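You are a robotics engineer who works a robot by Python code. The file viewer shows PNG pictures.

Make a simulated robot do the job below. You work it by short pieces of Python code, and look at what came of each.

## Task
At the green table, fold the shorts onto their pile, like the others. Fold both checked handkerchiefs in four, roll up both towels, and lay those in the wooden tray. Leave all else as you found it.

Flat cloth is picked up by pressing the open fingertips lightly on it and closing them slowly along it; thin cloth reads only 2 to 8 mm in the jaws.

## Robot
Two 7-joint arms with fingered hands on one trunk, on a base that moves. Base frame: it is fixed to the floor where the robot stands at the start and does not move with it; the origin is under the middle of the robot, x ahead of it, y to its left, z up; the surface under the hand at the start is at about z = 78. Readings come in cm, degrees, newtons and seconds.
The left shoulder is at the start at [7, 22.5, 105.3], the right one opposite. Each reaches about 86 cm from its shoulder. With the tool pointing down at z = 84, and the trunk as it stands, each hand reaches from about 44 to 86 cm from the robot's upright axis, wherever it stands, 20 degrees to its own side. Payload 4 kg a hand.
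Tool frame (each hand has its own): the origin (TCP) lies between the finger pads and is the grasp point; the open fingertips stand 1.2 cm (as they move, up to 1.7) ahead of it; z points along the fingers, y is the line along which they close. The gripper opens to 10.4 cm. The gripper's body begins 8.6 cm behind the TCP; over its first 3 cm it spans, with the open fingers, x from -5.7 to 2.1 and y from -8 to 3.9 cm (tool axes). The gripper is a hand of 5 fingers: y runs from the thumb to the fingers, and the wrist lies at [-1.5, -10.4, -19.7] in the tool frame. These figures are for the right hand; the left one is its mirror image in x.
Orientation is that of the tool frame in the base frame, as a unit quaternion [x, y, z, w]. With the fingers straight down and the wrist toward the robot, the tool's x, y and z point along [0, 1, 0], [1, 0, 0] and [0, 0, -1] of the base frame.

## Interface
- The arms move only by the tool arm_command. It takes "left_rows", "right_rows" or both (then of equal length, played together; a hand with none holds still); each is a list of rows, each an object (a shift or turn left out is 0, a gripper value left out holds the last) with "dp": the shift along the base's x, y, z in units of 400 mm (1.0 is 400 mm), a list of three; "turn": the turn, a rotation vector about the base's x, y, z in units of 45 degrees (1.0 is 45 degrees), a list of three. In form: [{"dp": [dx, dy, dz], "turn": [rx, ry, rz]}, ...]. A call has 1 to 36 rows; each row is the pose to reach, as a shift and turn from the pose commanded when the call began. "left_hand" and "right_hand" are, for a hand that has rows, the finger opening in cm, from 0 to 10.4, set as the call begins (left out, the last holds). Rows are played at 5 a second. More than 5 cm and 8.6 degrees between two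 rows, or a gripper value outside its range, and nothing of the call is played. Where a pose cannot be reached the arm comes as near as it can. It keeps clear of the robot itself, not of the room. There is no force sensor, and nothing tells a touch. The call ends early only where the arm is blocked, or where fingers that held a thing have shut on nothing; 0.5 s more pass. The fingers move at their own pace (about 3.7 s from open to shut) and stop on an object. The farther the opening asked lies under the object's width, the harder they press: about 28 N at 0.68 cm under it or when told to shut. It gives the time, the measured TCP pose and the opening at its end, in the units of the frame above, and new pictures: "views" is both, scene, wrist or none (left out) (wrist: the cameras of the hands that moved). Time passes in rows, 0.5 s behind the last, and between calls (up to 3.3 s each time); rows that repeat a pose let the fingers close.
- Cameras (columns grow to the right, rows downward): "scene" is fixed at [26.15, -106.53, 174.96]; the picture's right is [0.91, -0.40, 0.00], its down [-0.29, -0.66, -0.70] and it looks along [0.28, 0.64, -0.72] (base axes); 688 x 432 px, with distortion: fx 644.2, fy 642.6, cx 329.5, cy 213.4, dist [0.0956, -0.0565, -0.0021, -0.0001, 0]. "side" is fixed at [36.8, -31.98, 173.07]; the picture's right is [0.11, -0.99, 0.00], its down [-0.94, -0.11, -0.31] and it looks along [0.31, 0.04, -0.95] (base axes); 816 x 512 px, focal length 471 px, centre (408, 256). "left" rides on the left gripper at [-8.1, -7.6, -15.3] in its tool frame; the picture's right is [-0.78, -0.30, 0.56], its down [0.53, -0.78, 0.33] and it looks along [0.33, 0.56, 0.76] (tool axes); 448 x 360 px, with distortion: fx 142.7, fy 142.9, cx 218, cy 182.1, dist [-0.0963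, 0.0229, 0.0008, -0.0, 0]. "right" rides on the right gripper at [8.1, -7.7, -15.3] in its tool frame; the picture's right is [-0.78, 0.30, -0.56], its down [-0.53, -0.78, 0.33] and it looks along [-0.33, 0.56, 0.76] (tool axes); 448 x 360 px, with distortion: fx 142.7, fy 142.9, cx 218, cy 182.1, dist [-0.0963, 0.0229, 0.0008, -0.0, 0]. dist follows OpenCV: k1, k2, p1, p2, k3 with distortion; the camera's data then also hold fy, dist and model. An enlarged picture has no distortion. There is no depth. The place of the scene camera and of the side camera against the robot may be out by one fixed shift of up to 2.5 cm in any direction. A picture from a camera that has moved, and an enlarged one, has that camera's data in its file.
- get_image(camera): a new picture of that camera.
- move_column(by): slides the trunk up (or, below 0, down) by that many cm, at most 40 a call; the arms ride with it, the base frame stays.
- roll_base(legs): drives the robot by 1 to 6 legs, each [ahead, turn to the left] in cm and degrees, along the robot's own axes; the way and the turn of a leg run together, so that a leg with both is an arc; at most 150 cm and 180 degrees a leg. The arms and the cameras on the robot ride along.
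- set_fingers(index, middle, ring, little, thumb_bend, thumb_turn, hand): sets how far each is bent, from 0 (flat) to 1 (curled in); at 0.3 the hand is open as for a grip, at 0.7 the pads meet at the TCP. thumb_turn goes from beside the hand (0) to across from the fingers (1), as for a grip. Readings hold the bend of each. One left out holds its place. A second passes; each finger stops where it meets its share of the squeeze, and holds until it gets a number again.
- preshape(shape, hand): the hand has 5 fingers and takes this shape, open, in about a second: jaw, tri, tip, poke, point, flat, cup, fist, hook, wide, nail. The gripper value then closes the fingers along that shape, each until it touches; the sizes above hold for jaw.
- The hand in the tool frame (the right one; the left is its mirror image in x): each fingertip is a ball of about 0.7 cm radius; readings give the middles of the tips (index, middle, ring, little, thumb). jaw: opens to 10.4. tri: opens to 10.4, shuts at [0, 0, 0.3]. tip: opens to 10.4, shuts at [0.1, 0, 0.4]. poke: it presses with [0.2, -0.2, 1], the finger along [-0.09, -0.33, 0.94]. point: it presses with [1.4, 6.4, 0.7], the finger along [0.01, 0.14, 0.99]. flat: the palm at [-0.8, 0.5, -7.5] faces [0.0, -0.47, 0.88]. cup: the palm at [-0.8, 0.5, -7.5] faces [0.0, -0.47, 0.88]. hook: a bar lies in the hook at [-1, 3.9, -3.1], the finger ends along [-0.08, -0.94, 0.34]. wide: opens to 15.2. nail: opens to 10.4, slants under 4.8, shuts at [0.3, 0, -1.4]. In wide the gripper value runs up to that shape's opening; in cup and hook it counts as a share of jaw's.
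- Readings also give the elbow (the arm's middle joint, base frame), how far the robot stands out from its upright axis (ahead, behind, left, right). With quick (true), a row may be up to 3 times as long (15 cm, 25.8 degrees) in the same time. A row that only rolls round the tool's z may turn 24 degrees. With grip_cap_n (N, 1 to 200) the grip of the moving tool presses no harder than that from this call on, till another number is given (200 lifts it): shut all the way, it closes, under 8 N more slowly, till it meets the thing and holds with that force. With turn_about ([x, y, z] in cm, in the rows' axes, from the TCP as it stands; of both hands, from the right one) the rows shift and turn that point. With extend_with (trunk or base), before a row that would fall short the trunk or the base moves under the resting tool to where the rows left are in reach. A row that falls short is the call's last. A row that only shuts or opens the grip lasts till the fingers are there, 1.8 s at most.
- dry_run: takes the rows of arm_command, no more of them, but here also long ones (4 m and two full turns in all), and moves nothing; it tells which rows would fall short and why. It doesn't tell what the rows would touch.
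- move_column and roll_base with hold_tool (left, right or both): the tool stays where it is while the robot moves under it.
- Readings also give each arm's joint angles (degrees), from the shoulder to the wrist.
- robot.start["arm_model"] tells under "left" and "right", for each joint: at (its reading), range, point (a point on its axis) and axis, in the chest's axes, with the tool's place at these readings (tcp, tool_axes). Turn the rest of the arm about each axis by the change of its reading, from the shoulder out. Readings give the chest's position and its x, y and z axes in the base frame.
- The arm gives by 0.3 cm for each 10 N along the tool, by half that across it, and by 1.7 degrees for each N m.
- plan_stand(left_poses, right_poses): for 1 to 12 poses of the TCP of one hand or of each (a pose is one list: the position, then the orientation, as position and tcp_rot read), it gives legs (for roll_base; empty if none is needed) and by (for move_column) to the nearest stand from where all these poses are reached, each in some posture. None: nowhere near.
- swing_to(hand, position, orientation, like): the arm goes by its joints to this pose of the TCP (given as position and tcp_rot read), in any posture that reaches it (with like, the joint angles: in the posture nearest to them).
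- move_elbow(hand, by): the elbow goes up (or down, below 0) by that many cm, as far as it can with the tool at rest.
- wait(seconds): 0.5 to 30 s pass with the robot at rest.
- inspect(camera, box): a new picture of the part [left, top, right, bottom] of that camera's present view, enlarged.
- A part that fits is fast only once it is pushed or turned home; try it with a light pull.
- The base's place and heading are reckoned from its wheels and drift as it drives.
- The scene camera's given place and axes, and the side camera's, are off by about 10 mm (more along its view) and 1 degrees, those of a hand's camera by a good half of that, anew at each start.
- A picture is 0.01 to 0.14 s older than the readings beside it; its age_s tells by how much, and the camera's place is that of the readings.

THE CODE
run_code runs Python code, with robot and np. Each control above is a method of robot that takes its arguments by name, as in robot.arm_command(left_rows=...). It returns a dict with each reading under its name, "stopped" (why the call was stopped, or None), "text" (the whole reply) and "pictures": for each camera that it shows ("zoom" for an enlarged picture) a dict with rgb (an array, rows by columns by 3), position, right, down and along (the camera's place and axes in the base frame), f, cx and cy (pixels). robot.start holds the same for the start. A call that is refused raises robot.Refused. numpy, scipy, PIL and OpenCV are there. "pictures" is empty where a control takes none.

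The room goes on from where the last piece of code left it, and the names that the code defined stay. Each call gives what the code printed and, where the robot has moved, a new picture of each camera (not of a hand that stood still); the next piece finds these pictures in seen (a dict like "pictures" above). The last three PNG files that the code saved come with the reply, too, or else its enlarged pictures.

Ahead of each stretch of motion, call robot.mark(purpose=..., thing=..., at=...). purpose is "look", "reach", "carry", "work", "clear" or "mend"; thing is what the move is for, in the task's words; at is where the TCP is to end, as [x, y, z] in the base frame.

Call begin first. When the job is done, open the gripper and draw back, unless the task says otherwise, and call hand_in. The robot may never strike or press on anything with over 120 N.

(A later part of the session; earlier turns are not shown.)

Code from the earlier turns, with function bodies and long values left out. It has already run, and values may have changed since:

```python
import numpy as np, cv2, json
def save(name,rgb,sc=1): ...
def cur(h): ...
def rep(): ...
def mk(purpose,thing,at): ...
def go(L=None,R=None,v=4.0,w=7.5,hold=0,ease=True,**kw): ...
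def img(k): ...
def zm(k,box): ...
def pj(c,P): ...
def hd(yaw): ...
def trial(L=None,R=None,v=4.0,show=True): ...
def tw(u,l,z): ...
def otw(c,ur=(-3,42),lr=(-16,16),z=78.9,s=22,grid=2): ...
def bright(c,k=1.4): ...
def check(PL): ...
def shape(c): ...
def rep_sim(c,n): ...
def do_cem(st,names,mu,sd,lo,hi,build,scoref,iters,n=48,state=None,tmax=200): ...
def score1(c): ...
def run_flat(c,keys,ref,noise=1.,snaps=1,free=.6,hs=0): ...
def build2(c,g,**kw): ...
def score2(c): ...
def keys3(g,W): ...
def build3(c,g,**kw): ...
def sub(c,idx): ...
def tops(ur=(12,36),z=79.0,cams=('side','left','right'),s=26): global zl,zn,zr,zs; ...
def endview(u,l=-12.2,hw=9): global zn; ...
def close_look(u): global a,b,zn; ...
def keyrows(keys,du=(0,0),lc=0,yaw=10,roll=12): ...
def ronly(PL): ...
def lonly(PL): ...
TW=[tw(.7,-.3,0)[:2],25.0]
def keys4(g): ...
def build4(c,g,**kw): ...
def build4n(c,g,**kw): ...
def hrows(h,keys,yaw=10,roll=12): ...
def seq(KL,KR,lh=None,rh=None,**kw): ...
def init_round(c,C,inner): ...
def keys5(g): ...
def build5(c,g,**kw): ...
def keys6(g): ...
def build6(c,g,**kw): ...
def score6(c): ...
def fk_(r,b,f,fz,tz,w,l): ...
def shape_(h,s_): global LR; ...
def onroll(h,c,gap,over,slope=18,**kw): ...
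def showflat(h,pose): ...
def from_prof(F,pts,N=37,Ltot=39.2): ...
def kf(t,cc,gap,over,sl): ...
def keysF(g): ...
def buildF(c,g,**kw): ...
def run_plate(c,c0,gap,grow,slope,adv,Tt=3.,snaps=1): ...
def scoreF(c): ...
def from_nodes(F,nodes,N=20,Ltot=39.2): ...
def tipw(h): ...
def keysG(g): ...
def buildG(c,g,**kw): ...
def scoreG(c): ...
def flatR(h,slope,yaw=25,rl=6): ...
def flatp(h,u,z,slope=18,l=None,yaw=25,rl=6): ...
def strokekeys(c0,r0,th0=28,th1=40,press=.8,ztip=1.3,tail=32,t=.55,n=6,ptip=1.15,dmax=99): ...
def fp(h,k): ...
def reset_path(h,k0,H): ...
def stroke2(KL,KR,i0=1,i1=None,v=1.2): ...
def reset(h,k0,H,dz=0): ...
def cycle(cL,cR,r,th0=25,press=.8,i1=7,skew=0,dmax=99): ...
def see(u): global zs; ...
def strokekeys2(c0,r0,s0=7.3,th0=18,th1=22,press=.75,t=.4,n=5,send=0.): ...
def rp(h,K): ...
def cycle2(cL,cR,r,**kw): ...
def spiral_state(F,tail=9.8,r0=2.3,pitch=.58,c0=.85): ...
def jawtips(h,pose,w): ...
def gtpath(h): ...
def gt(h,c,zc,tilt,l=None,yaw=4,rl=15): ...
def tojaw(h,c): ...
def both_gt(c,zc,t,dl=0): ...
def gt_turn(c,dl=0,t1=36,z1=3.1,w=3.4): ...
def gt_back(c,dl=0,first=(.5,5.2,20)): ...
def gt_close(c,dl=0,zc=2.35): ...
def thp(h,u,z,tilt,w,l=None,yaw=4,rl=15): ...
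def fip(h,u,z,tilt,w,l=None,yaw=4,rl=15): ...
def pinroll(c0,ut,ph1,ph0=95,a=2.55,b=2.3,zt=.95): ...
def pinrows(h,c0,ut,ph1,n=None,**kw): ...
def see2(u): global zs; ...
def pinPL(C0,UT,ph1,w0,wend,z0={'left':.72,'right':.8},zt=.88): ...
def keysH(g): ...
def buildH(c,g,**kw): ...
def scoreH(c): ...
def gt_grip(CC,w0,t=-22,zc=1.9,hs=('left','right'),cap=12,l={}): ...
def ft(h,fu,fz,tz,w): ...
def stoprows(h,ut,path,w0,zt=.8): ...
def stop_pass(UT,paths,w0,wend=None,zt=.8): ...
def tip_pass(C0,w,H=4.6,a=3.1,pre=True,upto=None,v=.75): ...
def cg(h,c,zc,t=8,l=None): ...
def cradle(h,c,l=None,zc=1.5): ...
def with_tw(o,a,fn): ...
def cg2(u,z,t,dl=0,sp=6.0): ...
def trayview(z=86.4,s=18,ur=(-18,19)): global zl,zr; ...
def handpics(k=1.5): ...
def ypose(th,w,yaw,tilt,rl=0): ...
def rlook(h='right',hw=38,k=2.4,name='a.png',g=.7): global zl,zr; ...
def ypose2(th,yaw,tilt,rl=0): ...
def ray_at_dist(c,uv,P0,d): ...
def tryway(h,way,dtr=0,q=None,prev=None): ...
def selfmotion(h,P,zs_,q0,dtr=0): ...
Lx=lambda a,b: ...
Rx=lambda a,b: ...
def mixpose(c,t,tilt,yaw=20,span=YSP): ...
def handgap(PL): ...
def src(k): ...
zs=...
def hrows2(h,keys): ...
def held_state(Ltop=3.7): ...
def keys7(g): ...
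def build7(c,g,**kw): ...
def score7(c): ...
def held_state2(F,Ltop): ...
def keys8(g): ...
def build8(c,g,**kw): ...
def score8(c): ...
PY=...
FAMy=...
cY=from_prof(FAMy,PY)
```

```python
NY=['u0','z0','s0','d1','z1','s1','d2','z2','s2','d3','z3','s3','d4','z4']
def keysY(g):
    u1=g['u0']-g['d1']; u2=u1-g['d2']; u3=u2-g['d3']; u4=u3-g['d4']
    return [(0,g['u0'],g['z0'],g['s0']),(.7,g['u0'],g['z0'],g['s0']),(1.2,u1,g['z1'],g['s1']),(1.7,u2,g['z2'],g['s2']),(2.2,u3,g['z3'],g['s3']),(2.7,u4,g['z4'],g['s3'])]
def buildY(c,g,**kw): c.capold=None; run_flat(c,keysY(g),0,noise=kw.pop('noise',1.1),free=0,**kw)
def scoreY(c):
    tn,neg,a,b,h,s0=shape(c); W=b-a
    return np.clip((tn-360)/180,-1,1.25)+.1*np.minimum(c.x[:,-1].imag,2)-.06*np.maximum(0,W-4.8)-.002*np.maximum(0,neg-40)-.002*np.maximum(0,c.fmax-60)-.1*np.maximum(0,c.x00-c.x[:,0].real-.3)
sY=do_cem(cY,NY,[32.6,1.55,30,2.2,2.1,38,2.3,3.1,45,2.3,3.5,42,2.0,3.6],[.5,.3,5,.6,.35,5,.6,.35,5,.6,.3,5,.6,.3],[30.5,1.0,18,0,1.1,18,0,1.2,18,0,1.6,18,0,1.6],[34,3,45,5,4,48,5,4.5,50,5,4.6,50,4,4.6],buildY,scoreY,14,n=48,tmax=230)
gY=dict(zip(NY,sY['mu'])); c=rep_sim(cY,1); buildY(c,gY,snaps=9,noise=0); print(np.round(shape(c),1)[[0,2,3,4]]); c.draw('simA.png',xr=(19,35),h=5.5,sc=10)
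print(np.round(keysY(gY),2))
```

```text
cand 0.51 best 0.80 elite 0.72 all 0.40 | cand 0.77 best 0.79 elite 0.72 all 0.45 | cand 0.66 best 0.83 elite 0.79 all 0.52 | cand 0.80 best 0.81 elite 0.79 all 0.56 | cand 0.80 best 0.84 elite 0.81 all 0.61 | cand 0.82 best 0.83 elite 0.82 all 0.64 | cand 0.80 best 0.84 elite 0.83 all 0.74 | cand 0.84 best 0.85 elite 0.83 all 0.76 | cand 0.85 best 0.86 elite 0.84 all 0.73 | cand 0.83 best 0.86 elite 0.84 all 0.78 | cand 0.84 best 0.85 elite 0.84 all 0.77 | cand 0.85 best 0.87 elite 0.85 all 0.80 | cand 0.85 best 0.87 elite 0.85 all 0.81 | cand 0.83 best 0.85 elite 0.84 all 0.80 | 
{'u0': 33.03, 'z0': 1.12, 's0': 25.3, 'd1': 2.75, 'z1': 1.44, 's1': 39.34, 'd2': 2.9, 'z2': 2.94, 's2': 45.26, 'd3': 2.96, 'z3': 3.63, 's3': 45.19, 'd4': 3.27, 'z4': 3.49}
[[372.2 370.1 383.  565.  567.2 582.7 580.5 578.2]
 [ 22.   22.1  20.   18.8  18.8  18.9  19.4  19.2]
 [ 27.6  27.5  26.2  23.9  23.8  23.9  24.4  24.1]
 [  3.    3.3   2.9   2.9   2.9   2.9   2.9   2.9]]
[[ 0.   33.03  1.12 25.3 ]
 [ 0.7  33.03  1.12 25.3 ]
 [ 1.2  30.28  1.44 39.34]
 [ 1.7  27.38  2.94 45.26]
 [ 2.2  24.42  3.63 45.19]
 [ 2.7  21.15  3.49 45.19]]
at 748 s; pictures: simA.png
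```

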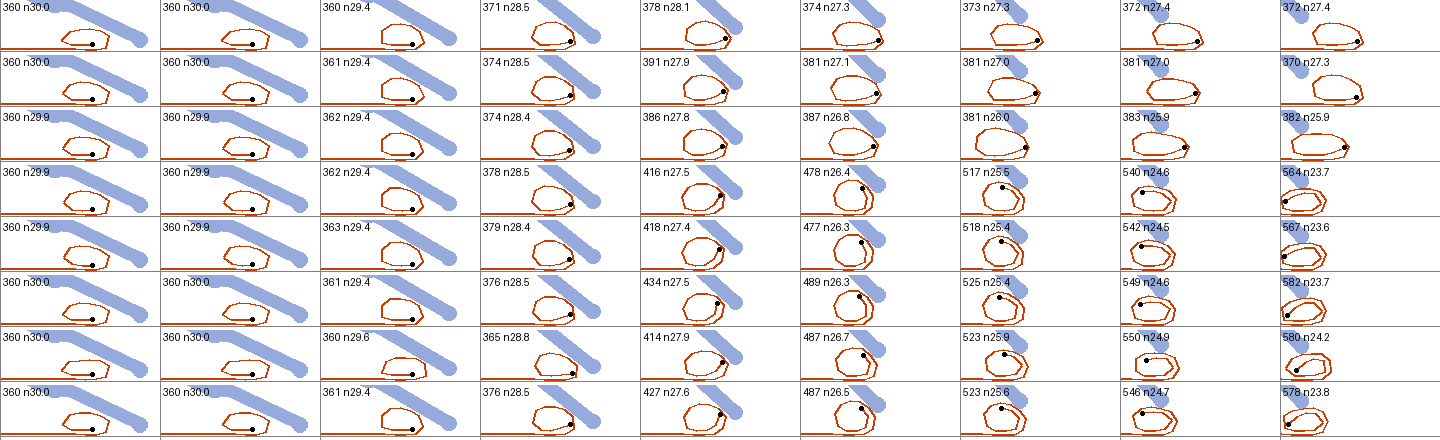

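```python
p,R=cur('right'); e=hd(TW[1])
mk('work','roll up the yellow towel',flatp('right',33,1.15,25)[0])
go(None,[(p+[0,0,3.0]-.3*e,R)],v=1.5,margin=2)
shape_('right','flat')
rep(); print(tipw('right')); see(27)
Rk=[flatp('right',36.2,5.0,23,l=-6),flatp('right',36.0,2.0,23),flatp('right',33.0,1.2,25)]
trial(R=Rk,v=[2.5,1.5,1])
```

```text
left [84.85 31.1  81.13] ytr [ 19.3   8.3 -12.3] err [ 0.04  0.02 -0.1 ] w 4.46 q [  94.   22. -119.   80.   49.  -33.   88.] elb [ 45.  43. 112.]
right [91.18 19.47 84.1 ] ytr [39.3  8.6 12.1] err [ 0.04 -0.01 -0.13] w 0.0 q [  93.   32. -111.   84.   56.  -33.   70.] elb [ 77. -21. 112.]
stand [ 26.83  -4.35  28.03 110.85] t 749.7 stopped: None
[[ 31.85  -6.01   9.7 ]
 [ 33.08  -7.97   8.89]
 [ 32.08 -10.15   8.24]
 [ 30.49 -12.94   8.83]
 [ 26.92  -3.88  12.09]]
10 rows: every row is in reach
    right [  78.   30. -108.   75.   39.  -19.   62.] [ 76. -20. 104.] (np.float64(7.0), 'cam/green', 7)
at 750 s; pictures: scene, right, side, pr.png, top.png
```

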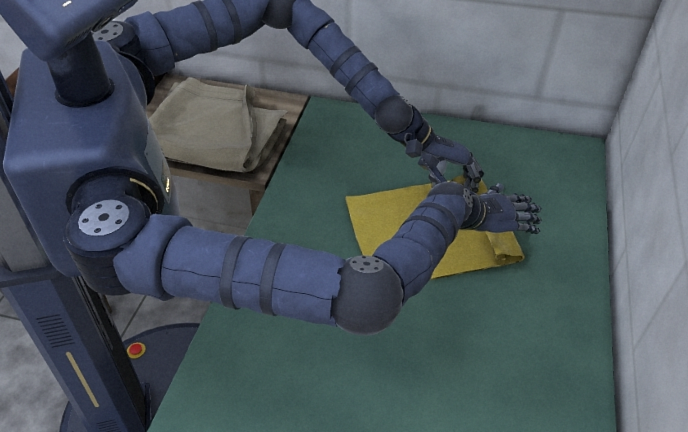

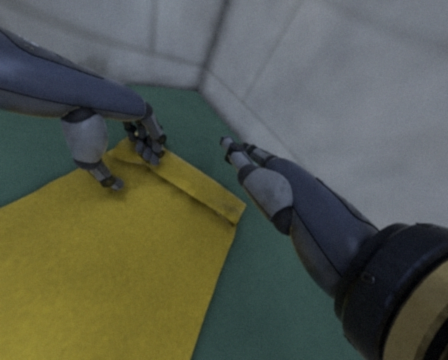

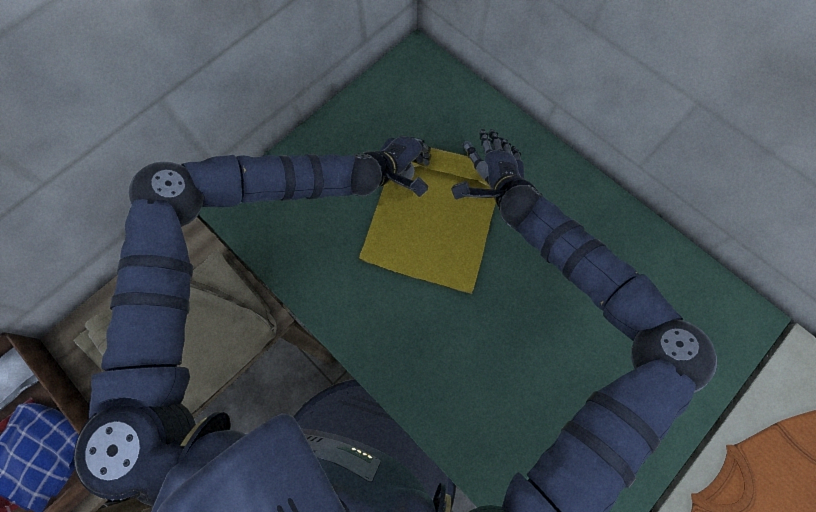

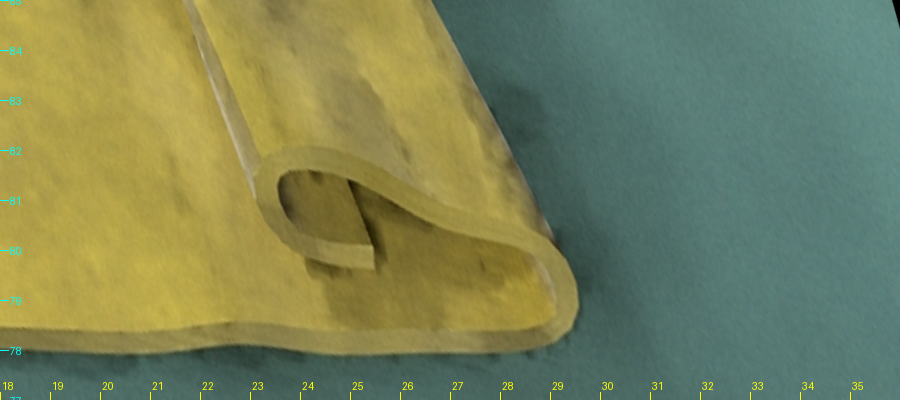

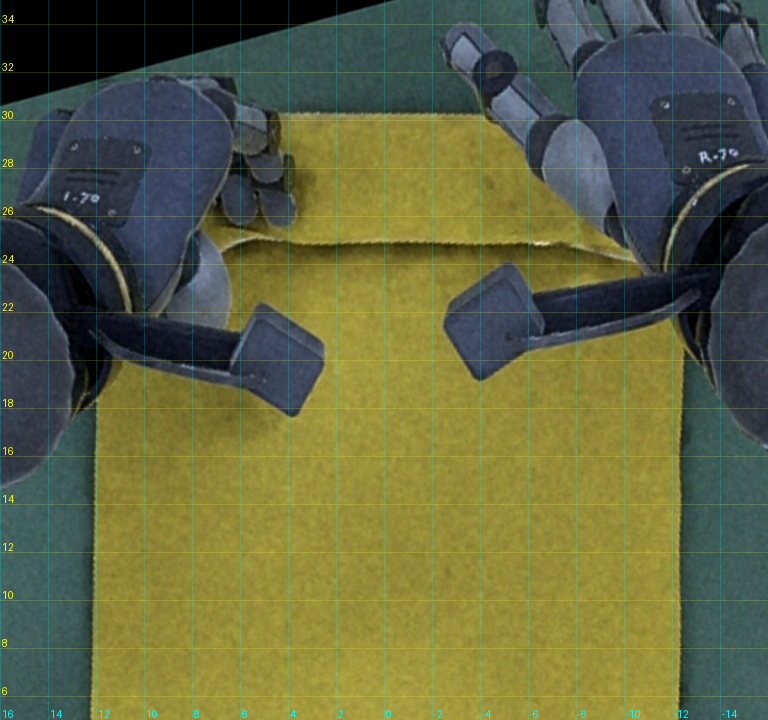

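```python
a=zm('right',[120,130,270,250]); save('a.png',bright(a,1.5),2)
b=zm('right',[205,185,260,235]); save('b.png',bright(b,1.6),2)
c_=img('scene'); uv=pj(c_,tw(27,-5,80)); z1=zm('scene',[int(uv[0]-45),int(uv[1]-40),int(uv[0]+45),int(uv[1]+30)]); save('c.png',bright(z1,1.3),1.6)
```

```text
at 750 s; pictures: a.png, b.png, c.png
```

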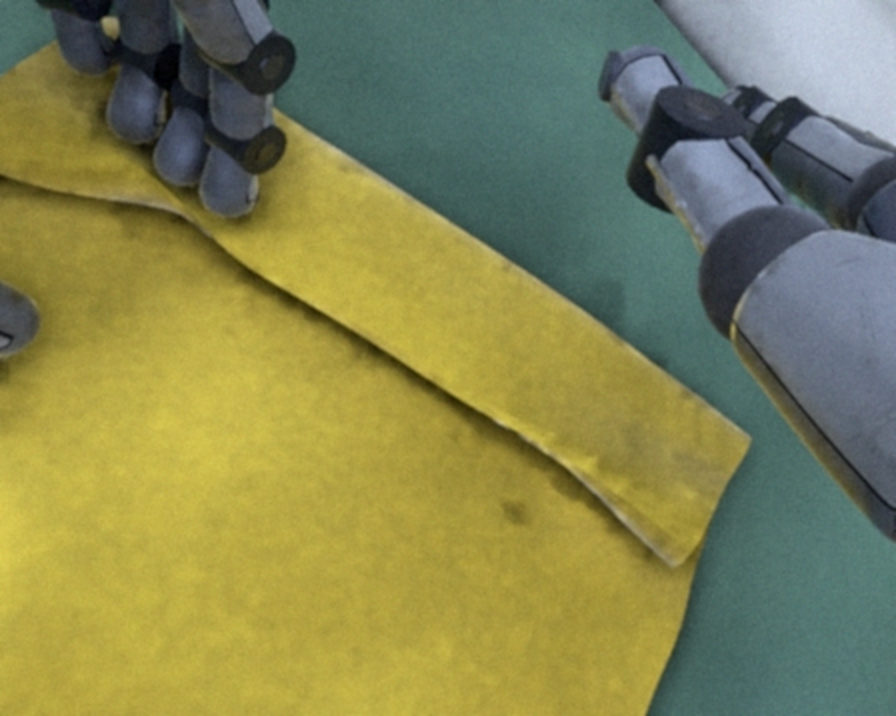

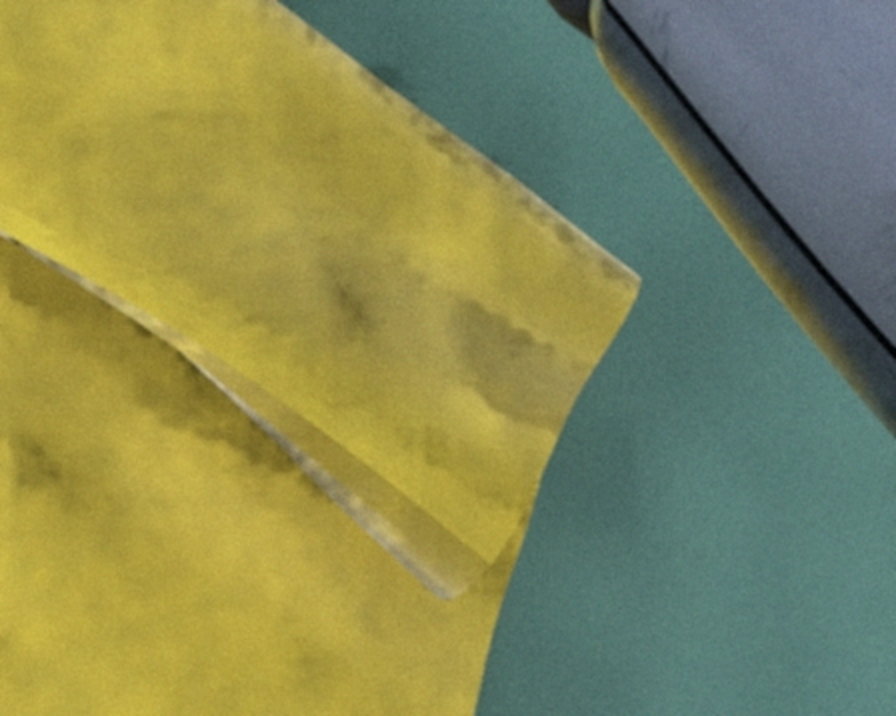

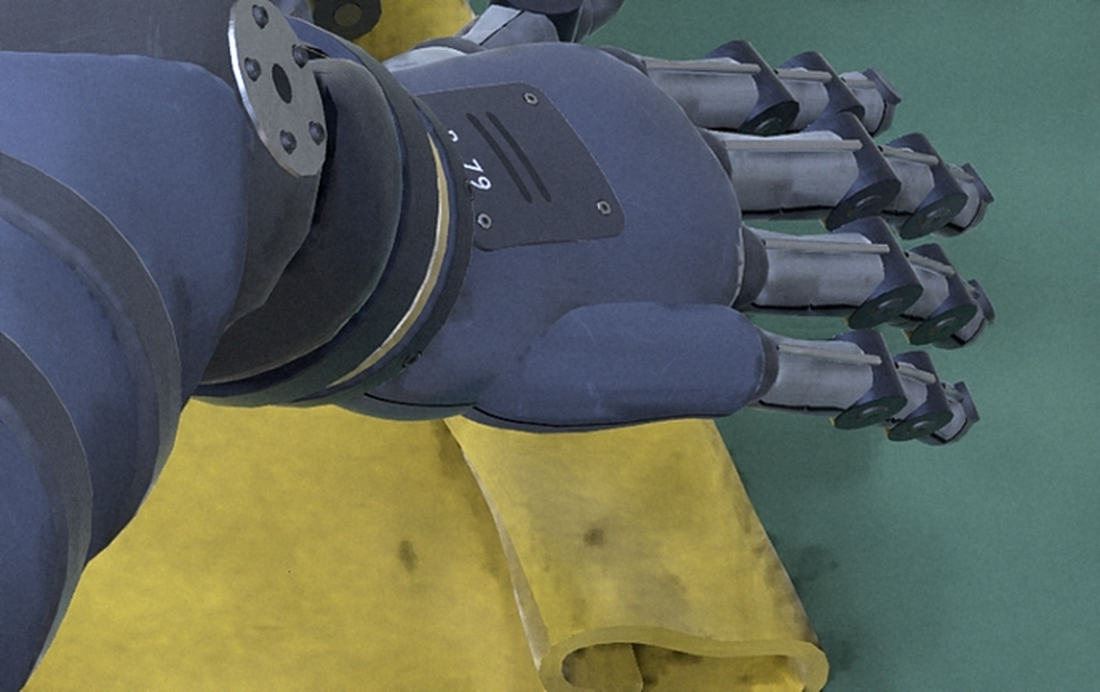

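```python
Rk=[flatp('right',34.2,4.6,26,l=-6.6),flatp('right',33.7,1.7,25,l=-6.0),flatp('right',32.7,1.25,25,l=-5.9)]
trial(R=Rk,v=[2.5,1.6,.9])
mk('work','roll up the yellow towel',Rk[-1][0])
go(R=Rk,v=[2.5,1.6,.9],margin=2)
rep(); print(tipw('right')); see(27)
```

```text
7 rows: every row is in reach
    right [  78.   30. -108.   76.   39.  -19.   62.] [ 76. -21. 104.] (np.float64(7.1), 'cam/green', 6)
left [84.84 31.1  81.13] ytr [ 19.3   8.2 -12.2] err [ 0.03  0.03 -0.1 ] w 4.46 q [  94.   22. -119.   81.   50.  -33.   87.] elb [ 45.  43. 112.]
right [91.37 20.01 74.7 ] ytr [54.7 15.5  5.1] err [ 0.09 -0.06 -0.11] w 0.0 q [  79.   30. -108.   76.   40.  -19.   62.] elb [ 76. -21. 104.]
stand [ 26.83  -4.35  28.03 110.58] t 751.6 stopped: None
[[ 30.76  -3.32   1.14]
 [ 32.81  -4.87   1.02]
 [ 32.81  -7.21   1.09]
 [ 31.67 -10.23   1.53]
 [ 25.62  -2.59   2.82]]
at 752 s; pictures: scene, right, side, pr.png, top.png
```

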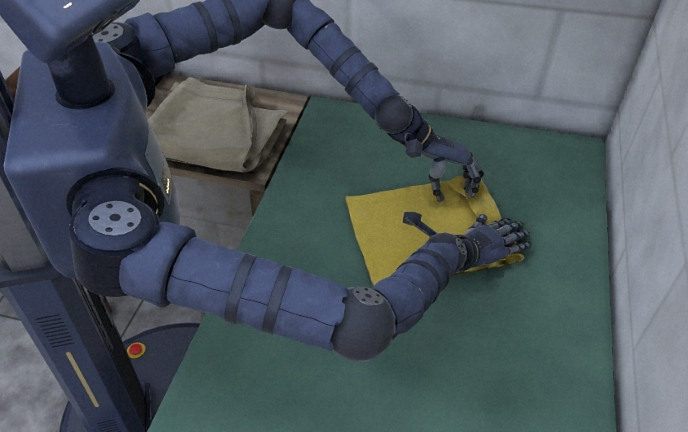

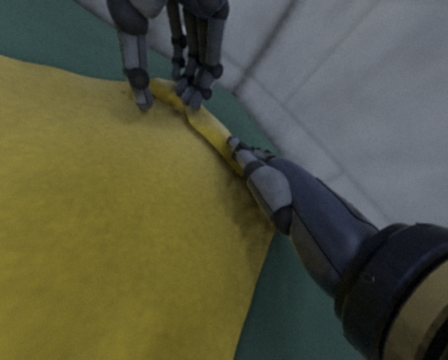

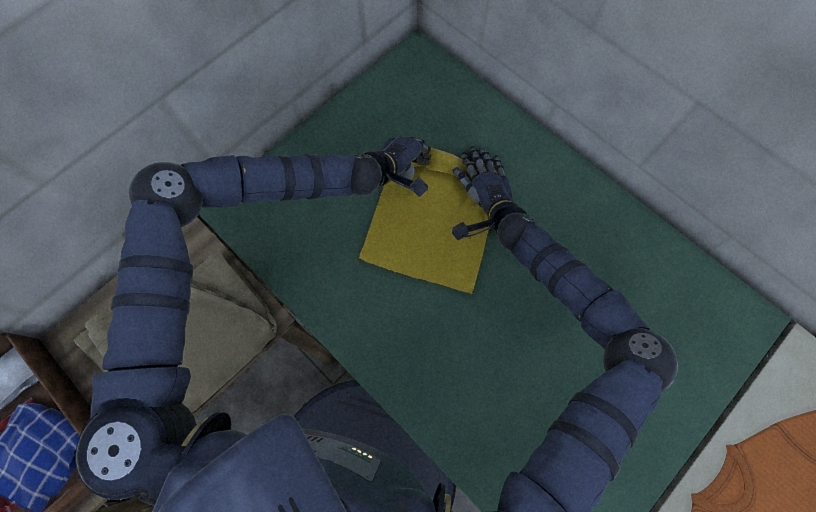

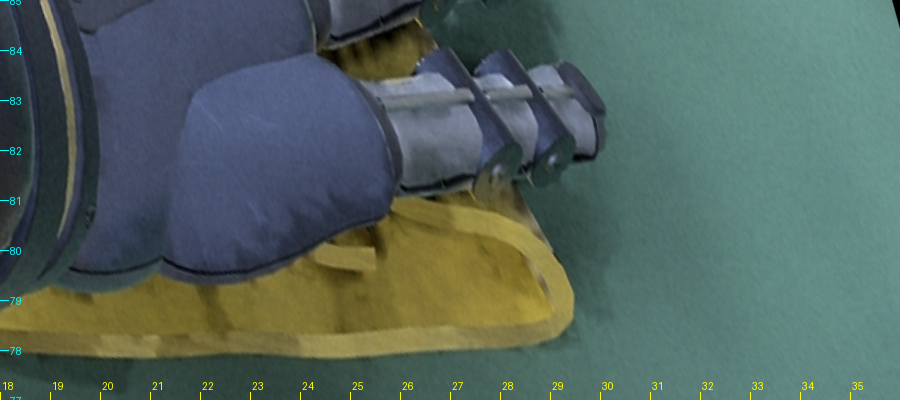

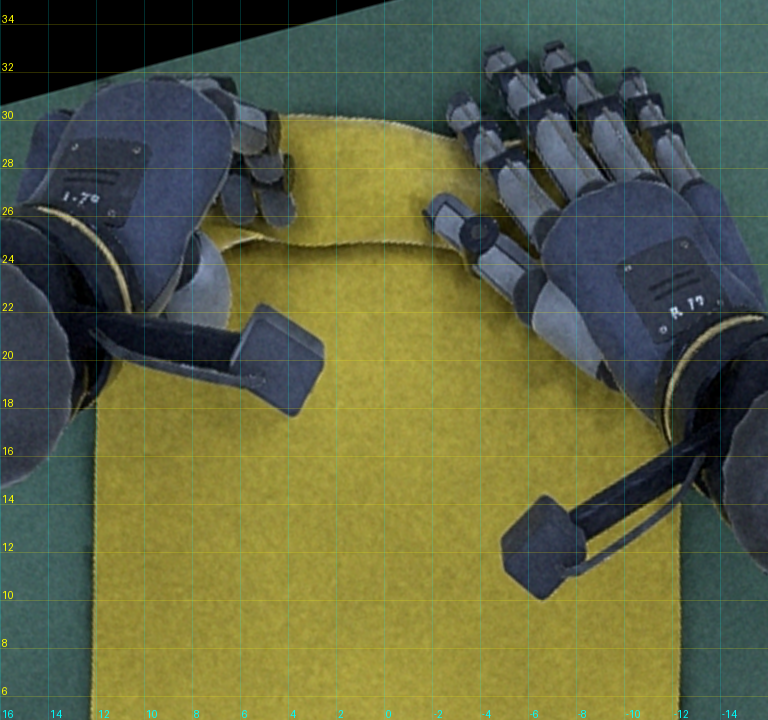

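```python
p,R=cur('left'); e=hd(TW[1])
mk('work','roll up the yellow towel',flatp('left',32.9,1.25,26,l=5.9)[0])
go([(p+[0,0,3.0]-.3*e,R)],None,v=1.5,margin=2)
shape_('left','flat')
rep(); print(tipw('left')); see(27)
Lk=[flatp('left',34.3,4.6,27,l=6.0),flatp('left',33.8,1.7,26,l=5.9),flatp('left',32.8,1.3,26,l=5.9)]
trial(L=Lk,v=[2.5,1.6,.9])
a=zm('left',[178,130,328,250]); save('a.png',bright(a,1.5),2)
```

```text
left [84.53 30.9  84.13] ytr [ 19.3   8.2 -12.2] err [-0.02 -0.02 -0.1 ] w 9.61 q [  99.   23. -120.   84.   53.  -34.   86.] elb [ 44.  43. 114.]
right [91.37 20.03 74.71] ytr [54.7 15.3  5.1] err [ 0.1  -0.03 -0.1 ] w 0.0 q [  79.   30. -109.   76.   40.  -18.   62.] elb [ 76. -21. 104.]
stand [ 26.84  -4.34  28.03 110.56] t 753.9 stopped: None
[[31.3   3.33  9.27]
 [32.86  5.14  8.63]
 [31.95  7.44  8.16]
 [30.36 10.21  8.76]
 [26.72  1.25 12.05]]
7 rows: every row is in reach
    left [  84.   25. -117.   77.   32.  -22.   80.] [ 43.  44. 107.] (np.float64(7.6), 'cam/green', 6)
at 754 s; pictures: scene, left, side, pr.png, top.png, a.png
```

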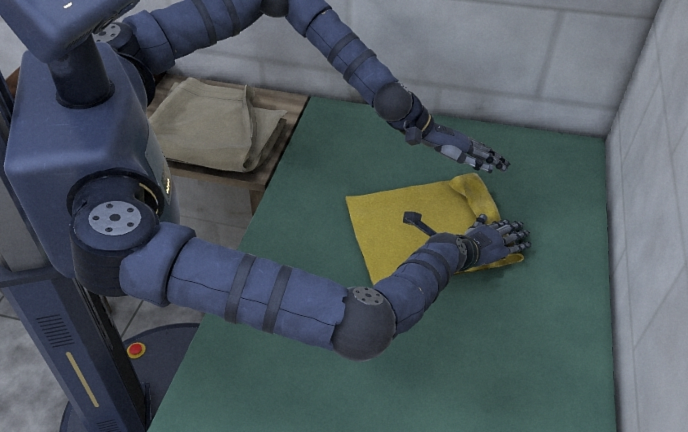

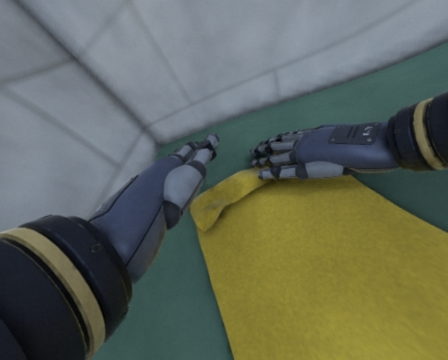

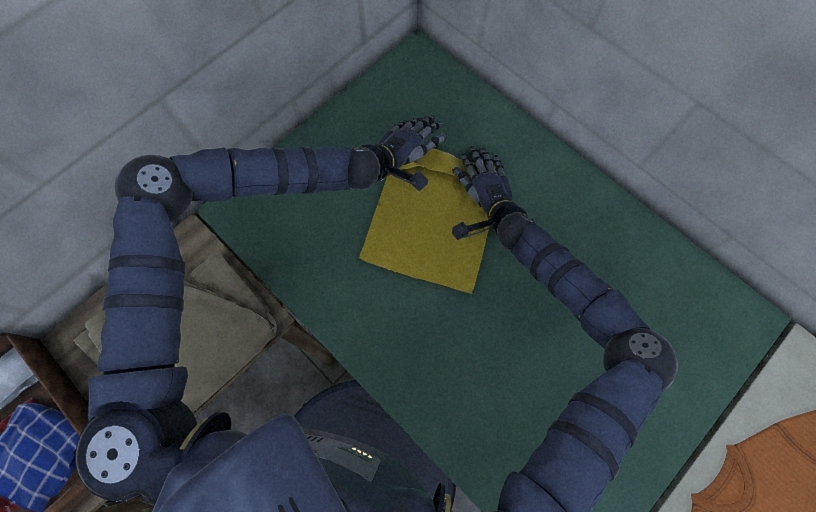

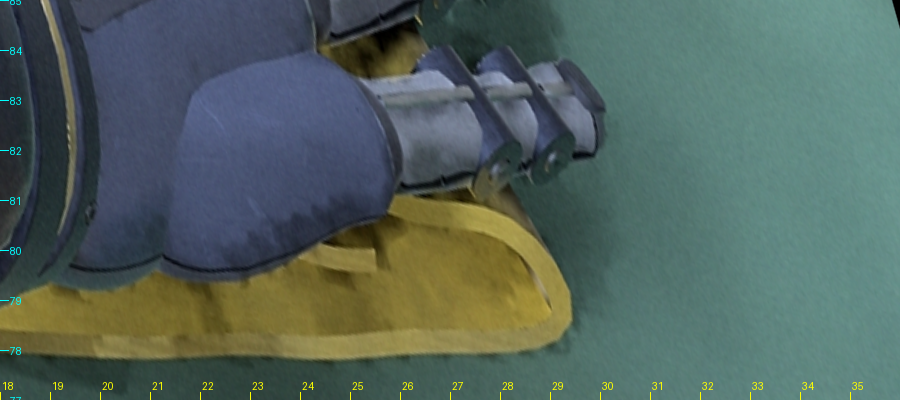

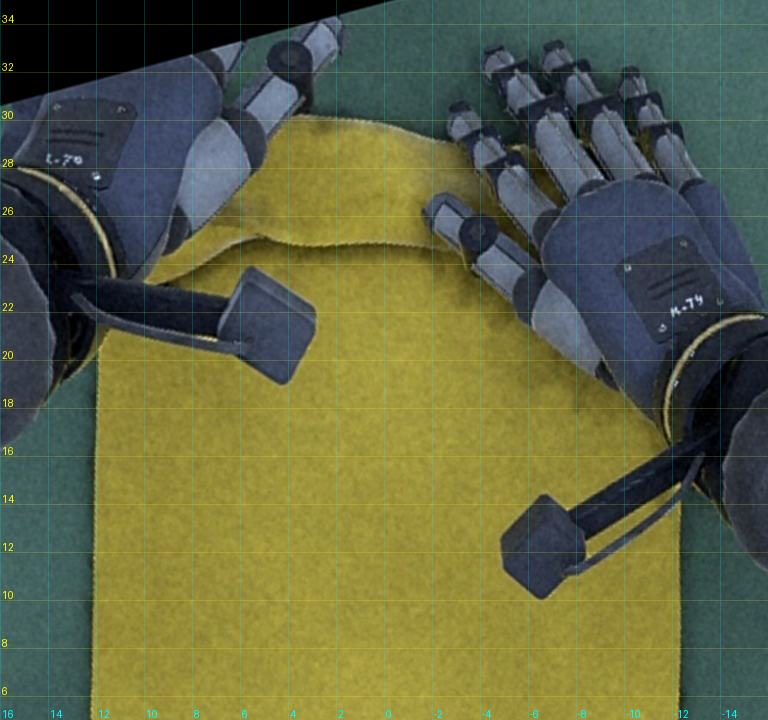

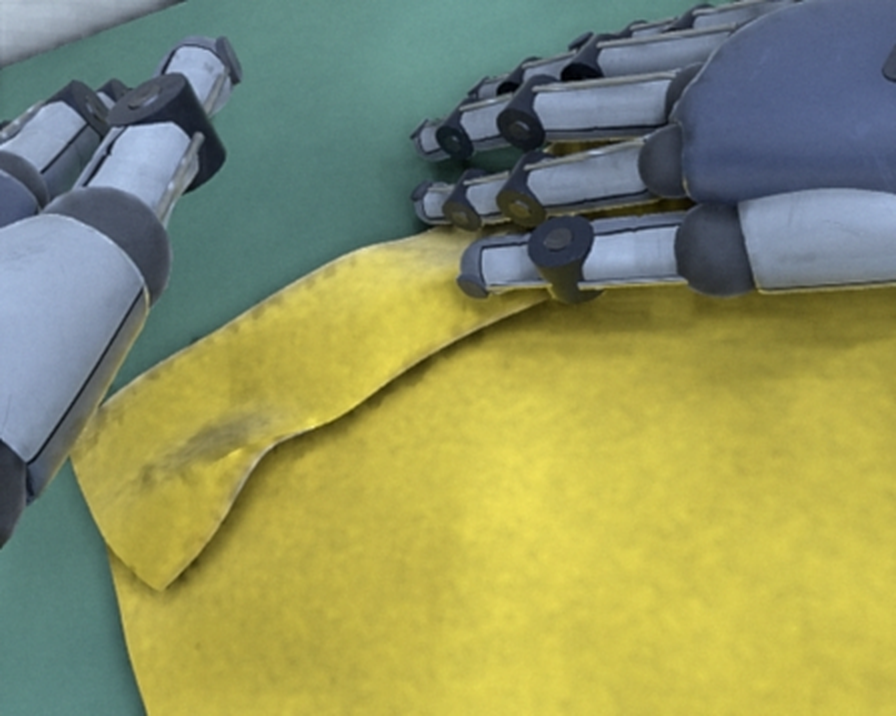

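```python
c_=img('scene'); uv=pj(c_,tw(27,7,80)); z1=zm('scene',[int(uv[0]-42),int(uv[1]-32),int(uv[0]+42),int(uv[1]+28)]); save('c.png',bright(z1,1.4),1.5)
b=zm('left',[185,185,255,240]); save('b.png',bright(b,1.6),2)
b=zm('right',[130,80,240,170]); save('a.png',bright(b,1.6),2)
```

```text
at 754 s; pictures: c.png, b.png, a.png
```

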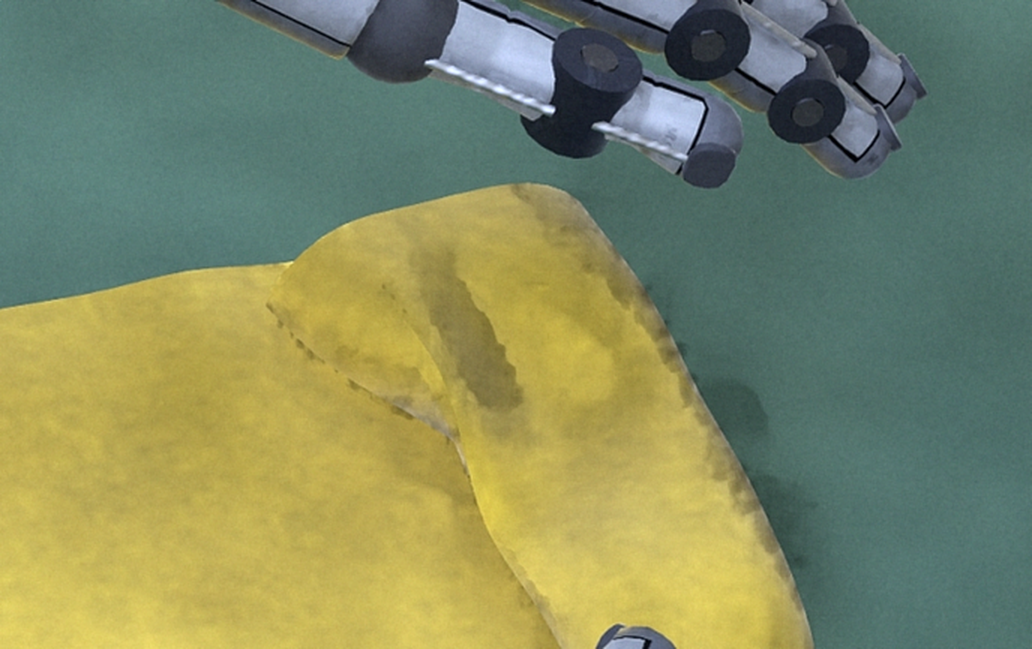

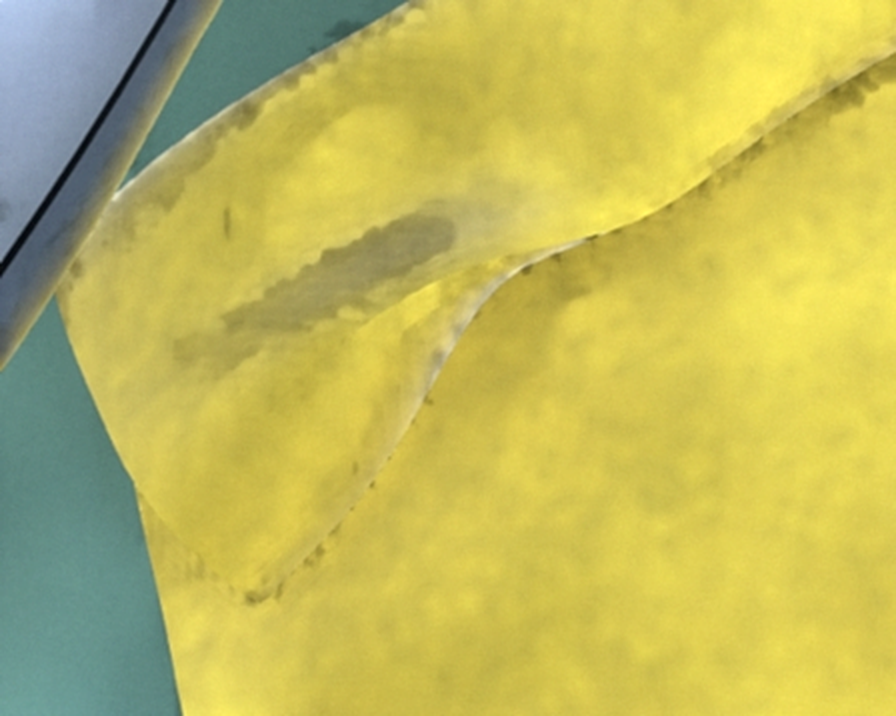

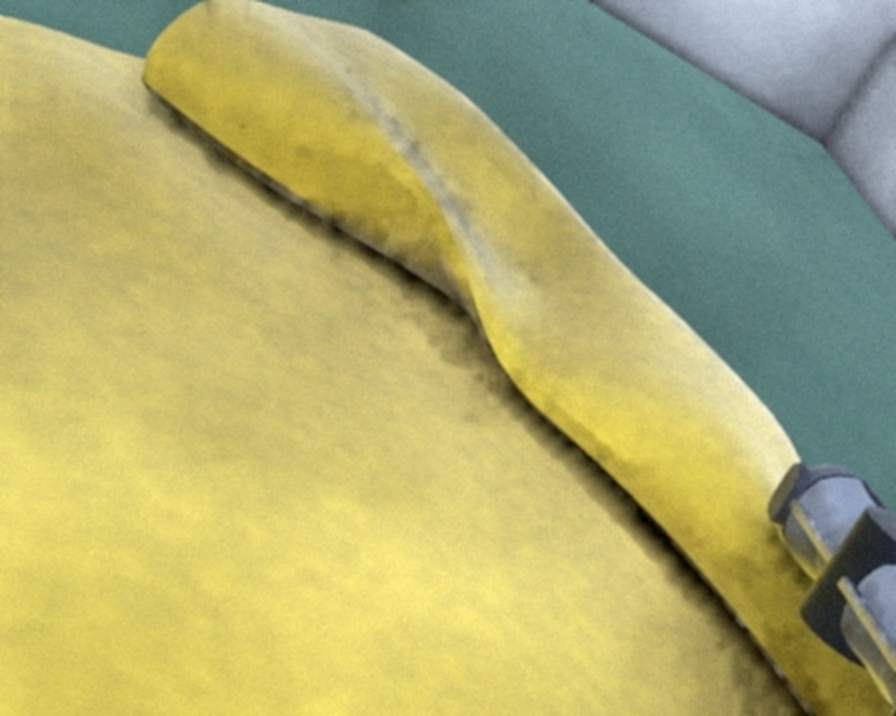

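```python
HL={'left':6.3,'right':-5.9}
Lk=[fp('left',(34.3,4.6,28)),fp('left',(33.8,1.7,28)),fp('left',(32.4,1.3,29)),fp('left',(30.3,1.5,39))]
Rk=[cur('right'),cur('right'),fp('right',(32.3,1.3,28)),fp('right',(30.3,1.5,39))]
trial(Lk,Rk,v=[2.5,1.6,.9,.9],w=4)
mk('work','roll up the yellow towel',Rk[-1][0])
go(L=Lk,R=Rk,v=[2.5,1.6,.9,.9],w=4,margin=2)
rep(); print(tipw('left'),tipw('right')); close_look(26)
zs=zm('side',[345,105,555,305]); save('top.png',otw(zs,ur=(14,36),z=80,s=24),1)
```

```text
Traceback (most recent call last):
  File "code423", line 4, in <module>
    trial(Lk,Rk,v=[2.5,1.6,.9,.9],w=4)
    ~~~~~^^^^^^^^^^^^^^^^^^^^^^^^^^^^^
TypeError: trial() got an unexpected keyword argument 'w'
at 754 s; pictures: none, as the robot has not moved
```

```python
trial(Lk,Rk,v=[2.5,1.6,.9,.9])
mk('work','roll up the yellow towel',Rk[-1][0])
go(L=Lk,R=Rk,v=[2.5,1.6,.9,.9],w=4,margin=2)
rep(); print(tipw('left'),tipw('right')); close_look(26)
zs=zm('side',[345,105,555,305]); save('top.png',otw(zs,ur=(14,36),z=80,s=24),1)
```

```text
11 rows: every row is in reach
    left [ 102.   19. -139.   80.   75.  -12.   64.] [ 46.  42. 115.] (np.float64(8.7), 'cam/green', 5)
    right [  95.   27. -126.   78.   85.  -19.   41.] [ 77. -19. 112.] (np.float64(7.1), 'cam/green', 0)
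left [80.92 31.96 77.38] ytr [  5.8   2.5 -10.8] err [ 0.01  0.04 -0.09] w 9.61 q [  98.   22. -132.   79.   75.  -17.   58.] elb [ 45.  43. 114.]
right [88.43 18.47 77.34] ytr [52.9  2.5 10.6] err [-0.02 -0.01 -0.13] w 0.0 q [  93.   28. -123.   78.   83.  -20.   40.] elb [ 77. -19. 111.]
stand [ 26.85  -4.35  28.03 110.74] t 757.1 stopped: None
[[28.56  3.57  2.2 ]
 [30.21  5.08  1.42]
 [30.36  7.49  1.32]
 [29.42 10.66  2.21]
 [23.9   2.96  4.86]] [[ 28.16  -3.24   1.73]
 [ 30.3   -4.75   1.23]
 [ 30.32  -7.09   1.32]
 [ 29.33 -10.1    2.03]
 [ 23.76  -2.45   4.69]]
at 757 s; pictures: scene, right, left, side, a.png, pr.png, top.png
```

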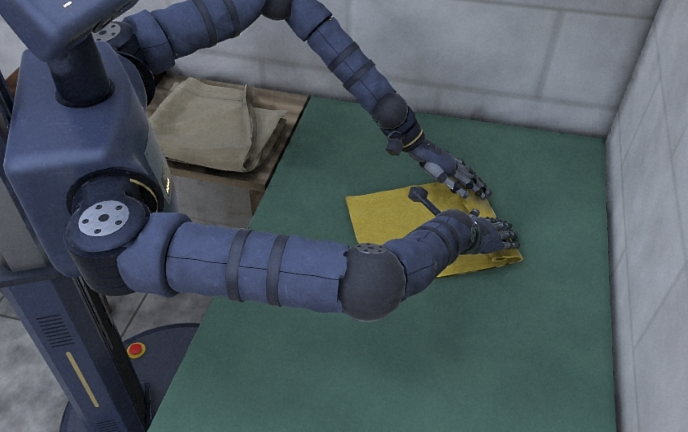

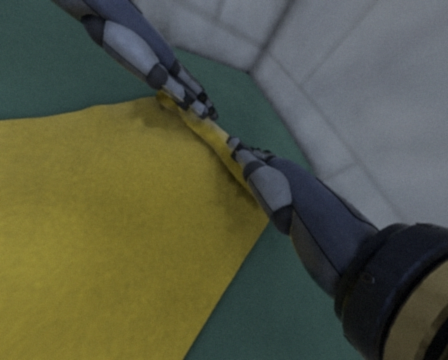

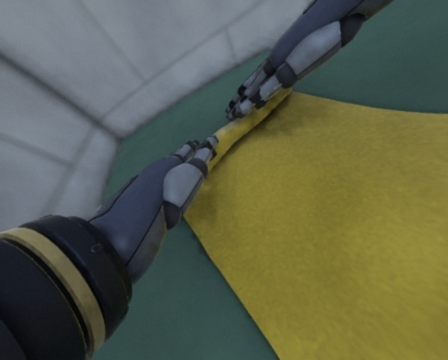

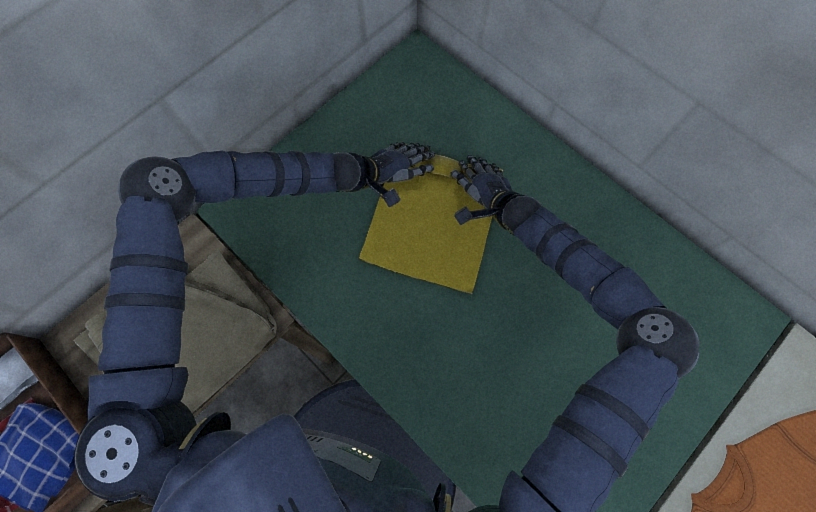

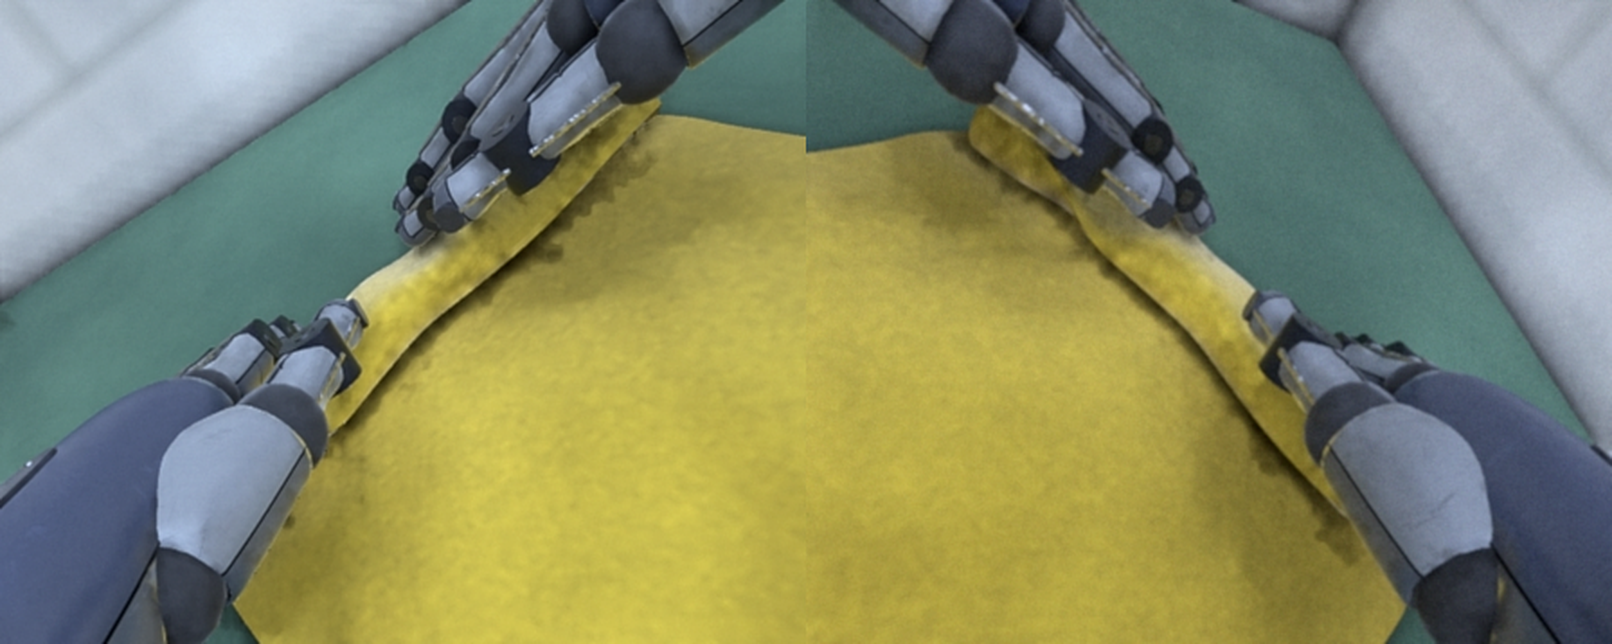

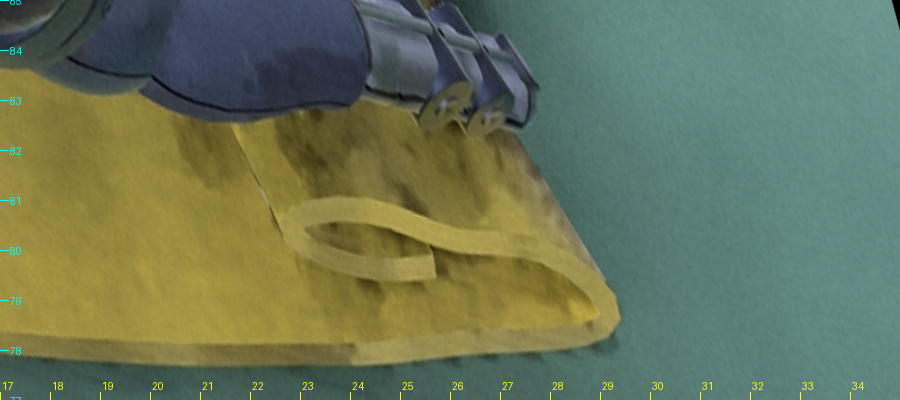

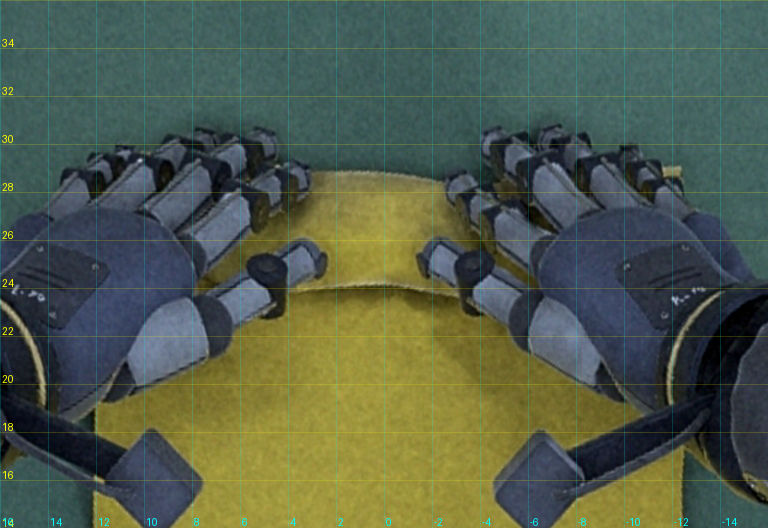

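```python
Lk=[fp('left',(27.3,2.9,45))]; Rk=[fp('right',(27.2,2.95,45))]
trial(Lk,Rk,v=.9)
go(L=Lk,R=Rk,v=.9,w=4,margin=2)
rep(); print(tipw('left'),tipw('right')); close_look(25)
zs=zm('side',[345,105,555,305]); save('top.png',otw(zs,ur=(14,36),z=80,s=24),1)
```

```text
6 rows: every row is in reach
    left [ 103.   24. -131.   85.   88.  -22.   50.] [ 43.  44. 116.] (np.float64(10.2), 'elbow/wallL', 5)
    right [  97.   31. -122.   84.   90.  -27.   37.] [ 77. -21. 113.] (np.float64(13.0), 'cam/green', 0)
left [78.14 30.38 79.89] ytr [  7.1  -3.2 -12.8] err [ 0.01  0.01 -0.07] w 9.61 q [  98.   28. -123.   85.   83.  -28.   49.] elb [ 42.  45. 114.]
right [85.69 16.85 79.88] ytr [51.6 -3.  12.9] err [ 0.1  -0.02 -0.13] w 0.0 q [  97.   31. -122.   84.   90.  -27.   37.] elb [ 77. -21. 113.]
stand [ 26.84  -4.36  28.03 110.67] t 758.8 stopped: None
[[25.64  3.55  3.8 ]
 [27.2   5.07  2.85]
 [27.33  7.48  2.75]
 [26.49 10.65  3.74]
 [21.29  2.92  6.91]] [[ 25.21  -3.33   3.42]
 [ 27.29  -4.85   2.71]
 [ 27.3   -7.19   2.79]
 [ 26.38 -10.2    3.6 ]
 [ 21.14  -2.53   6.83]]
at 759 s; pictures: scene, right, left, side, a.png, pr.png, top.png
```

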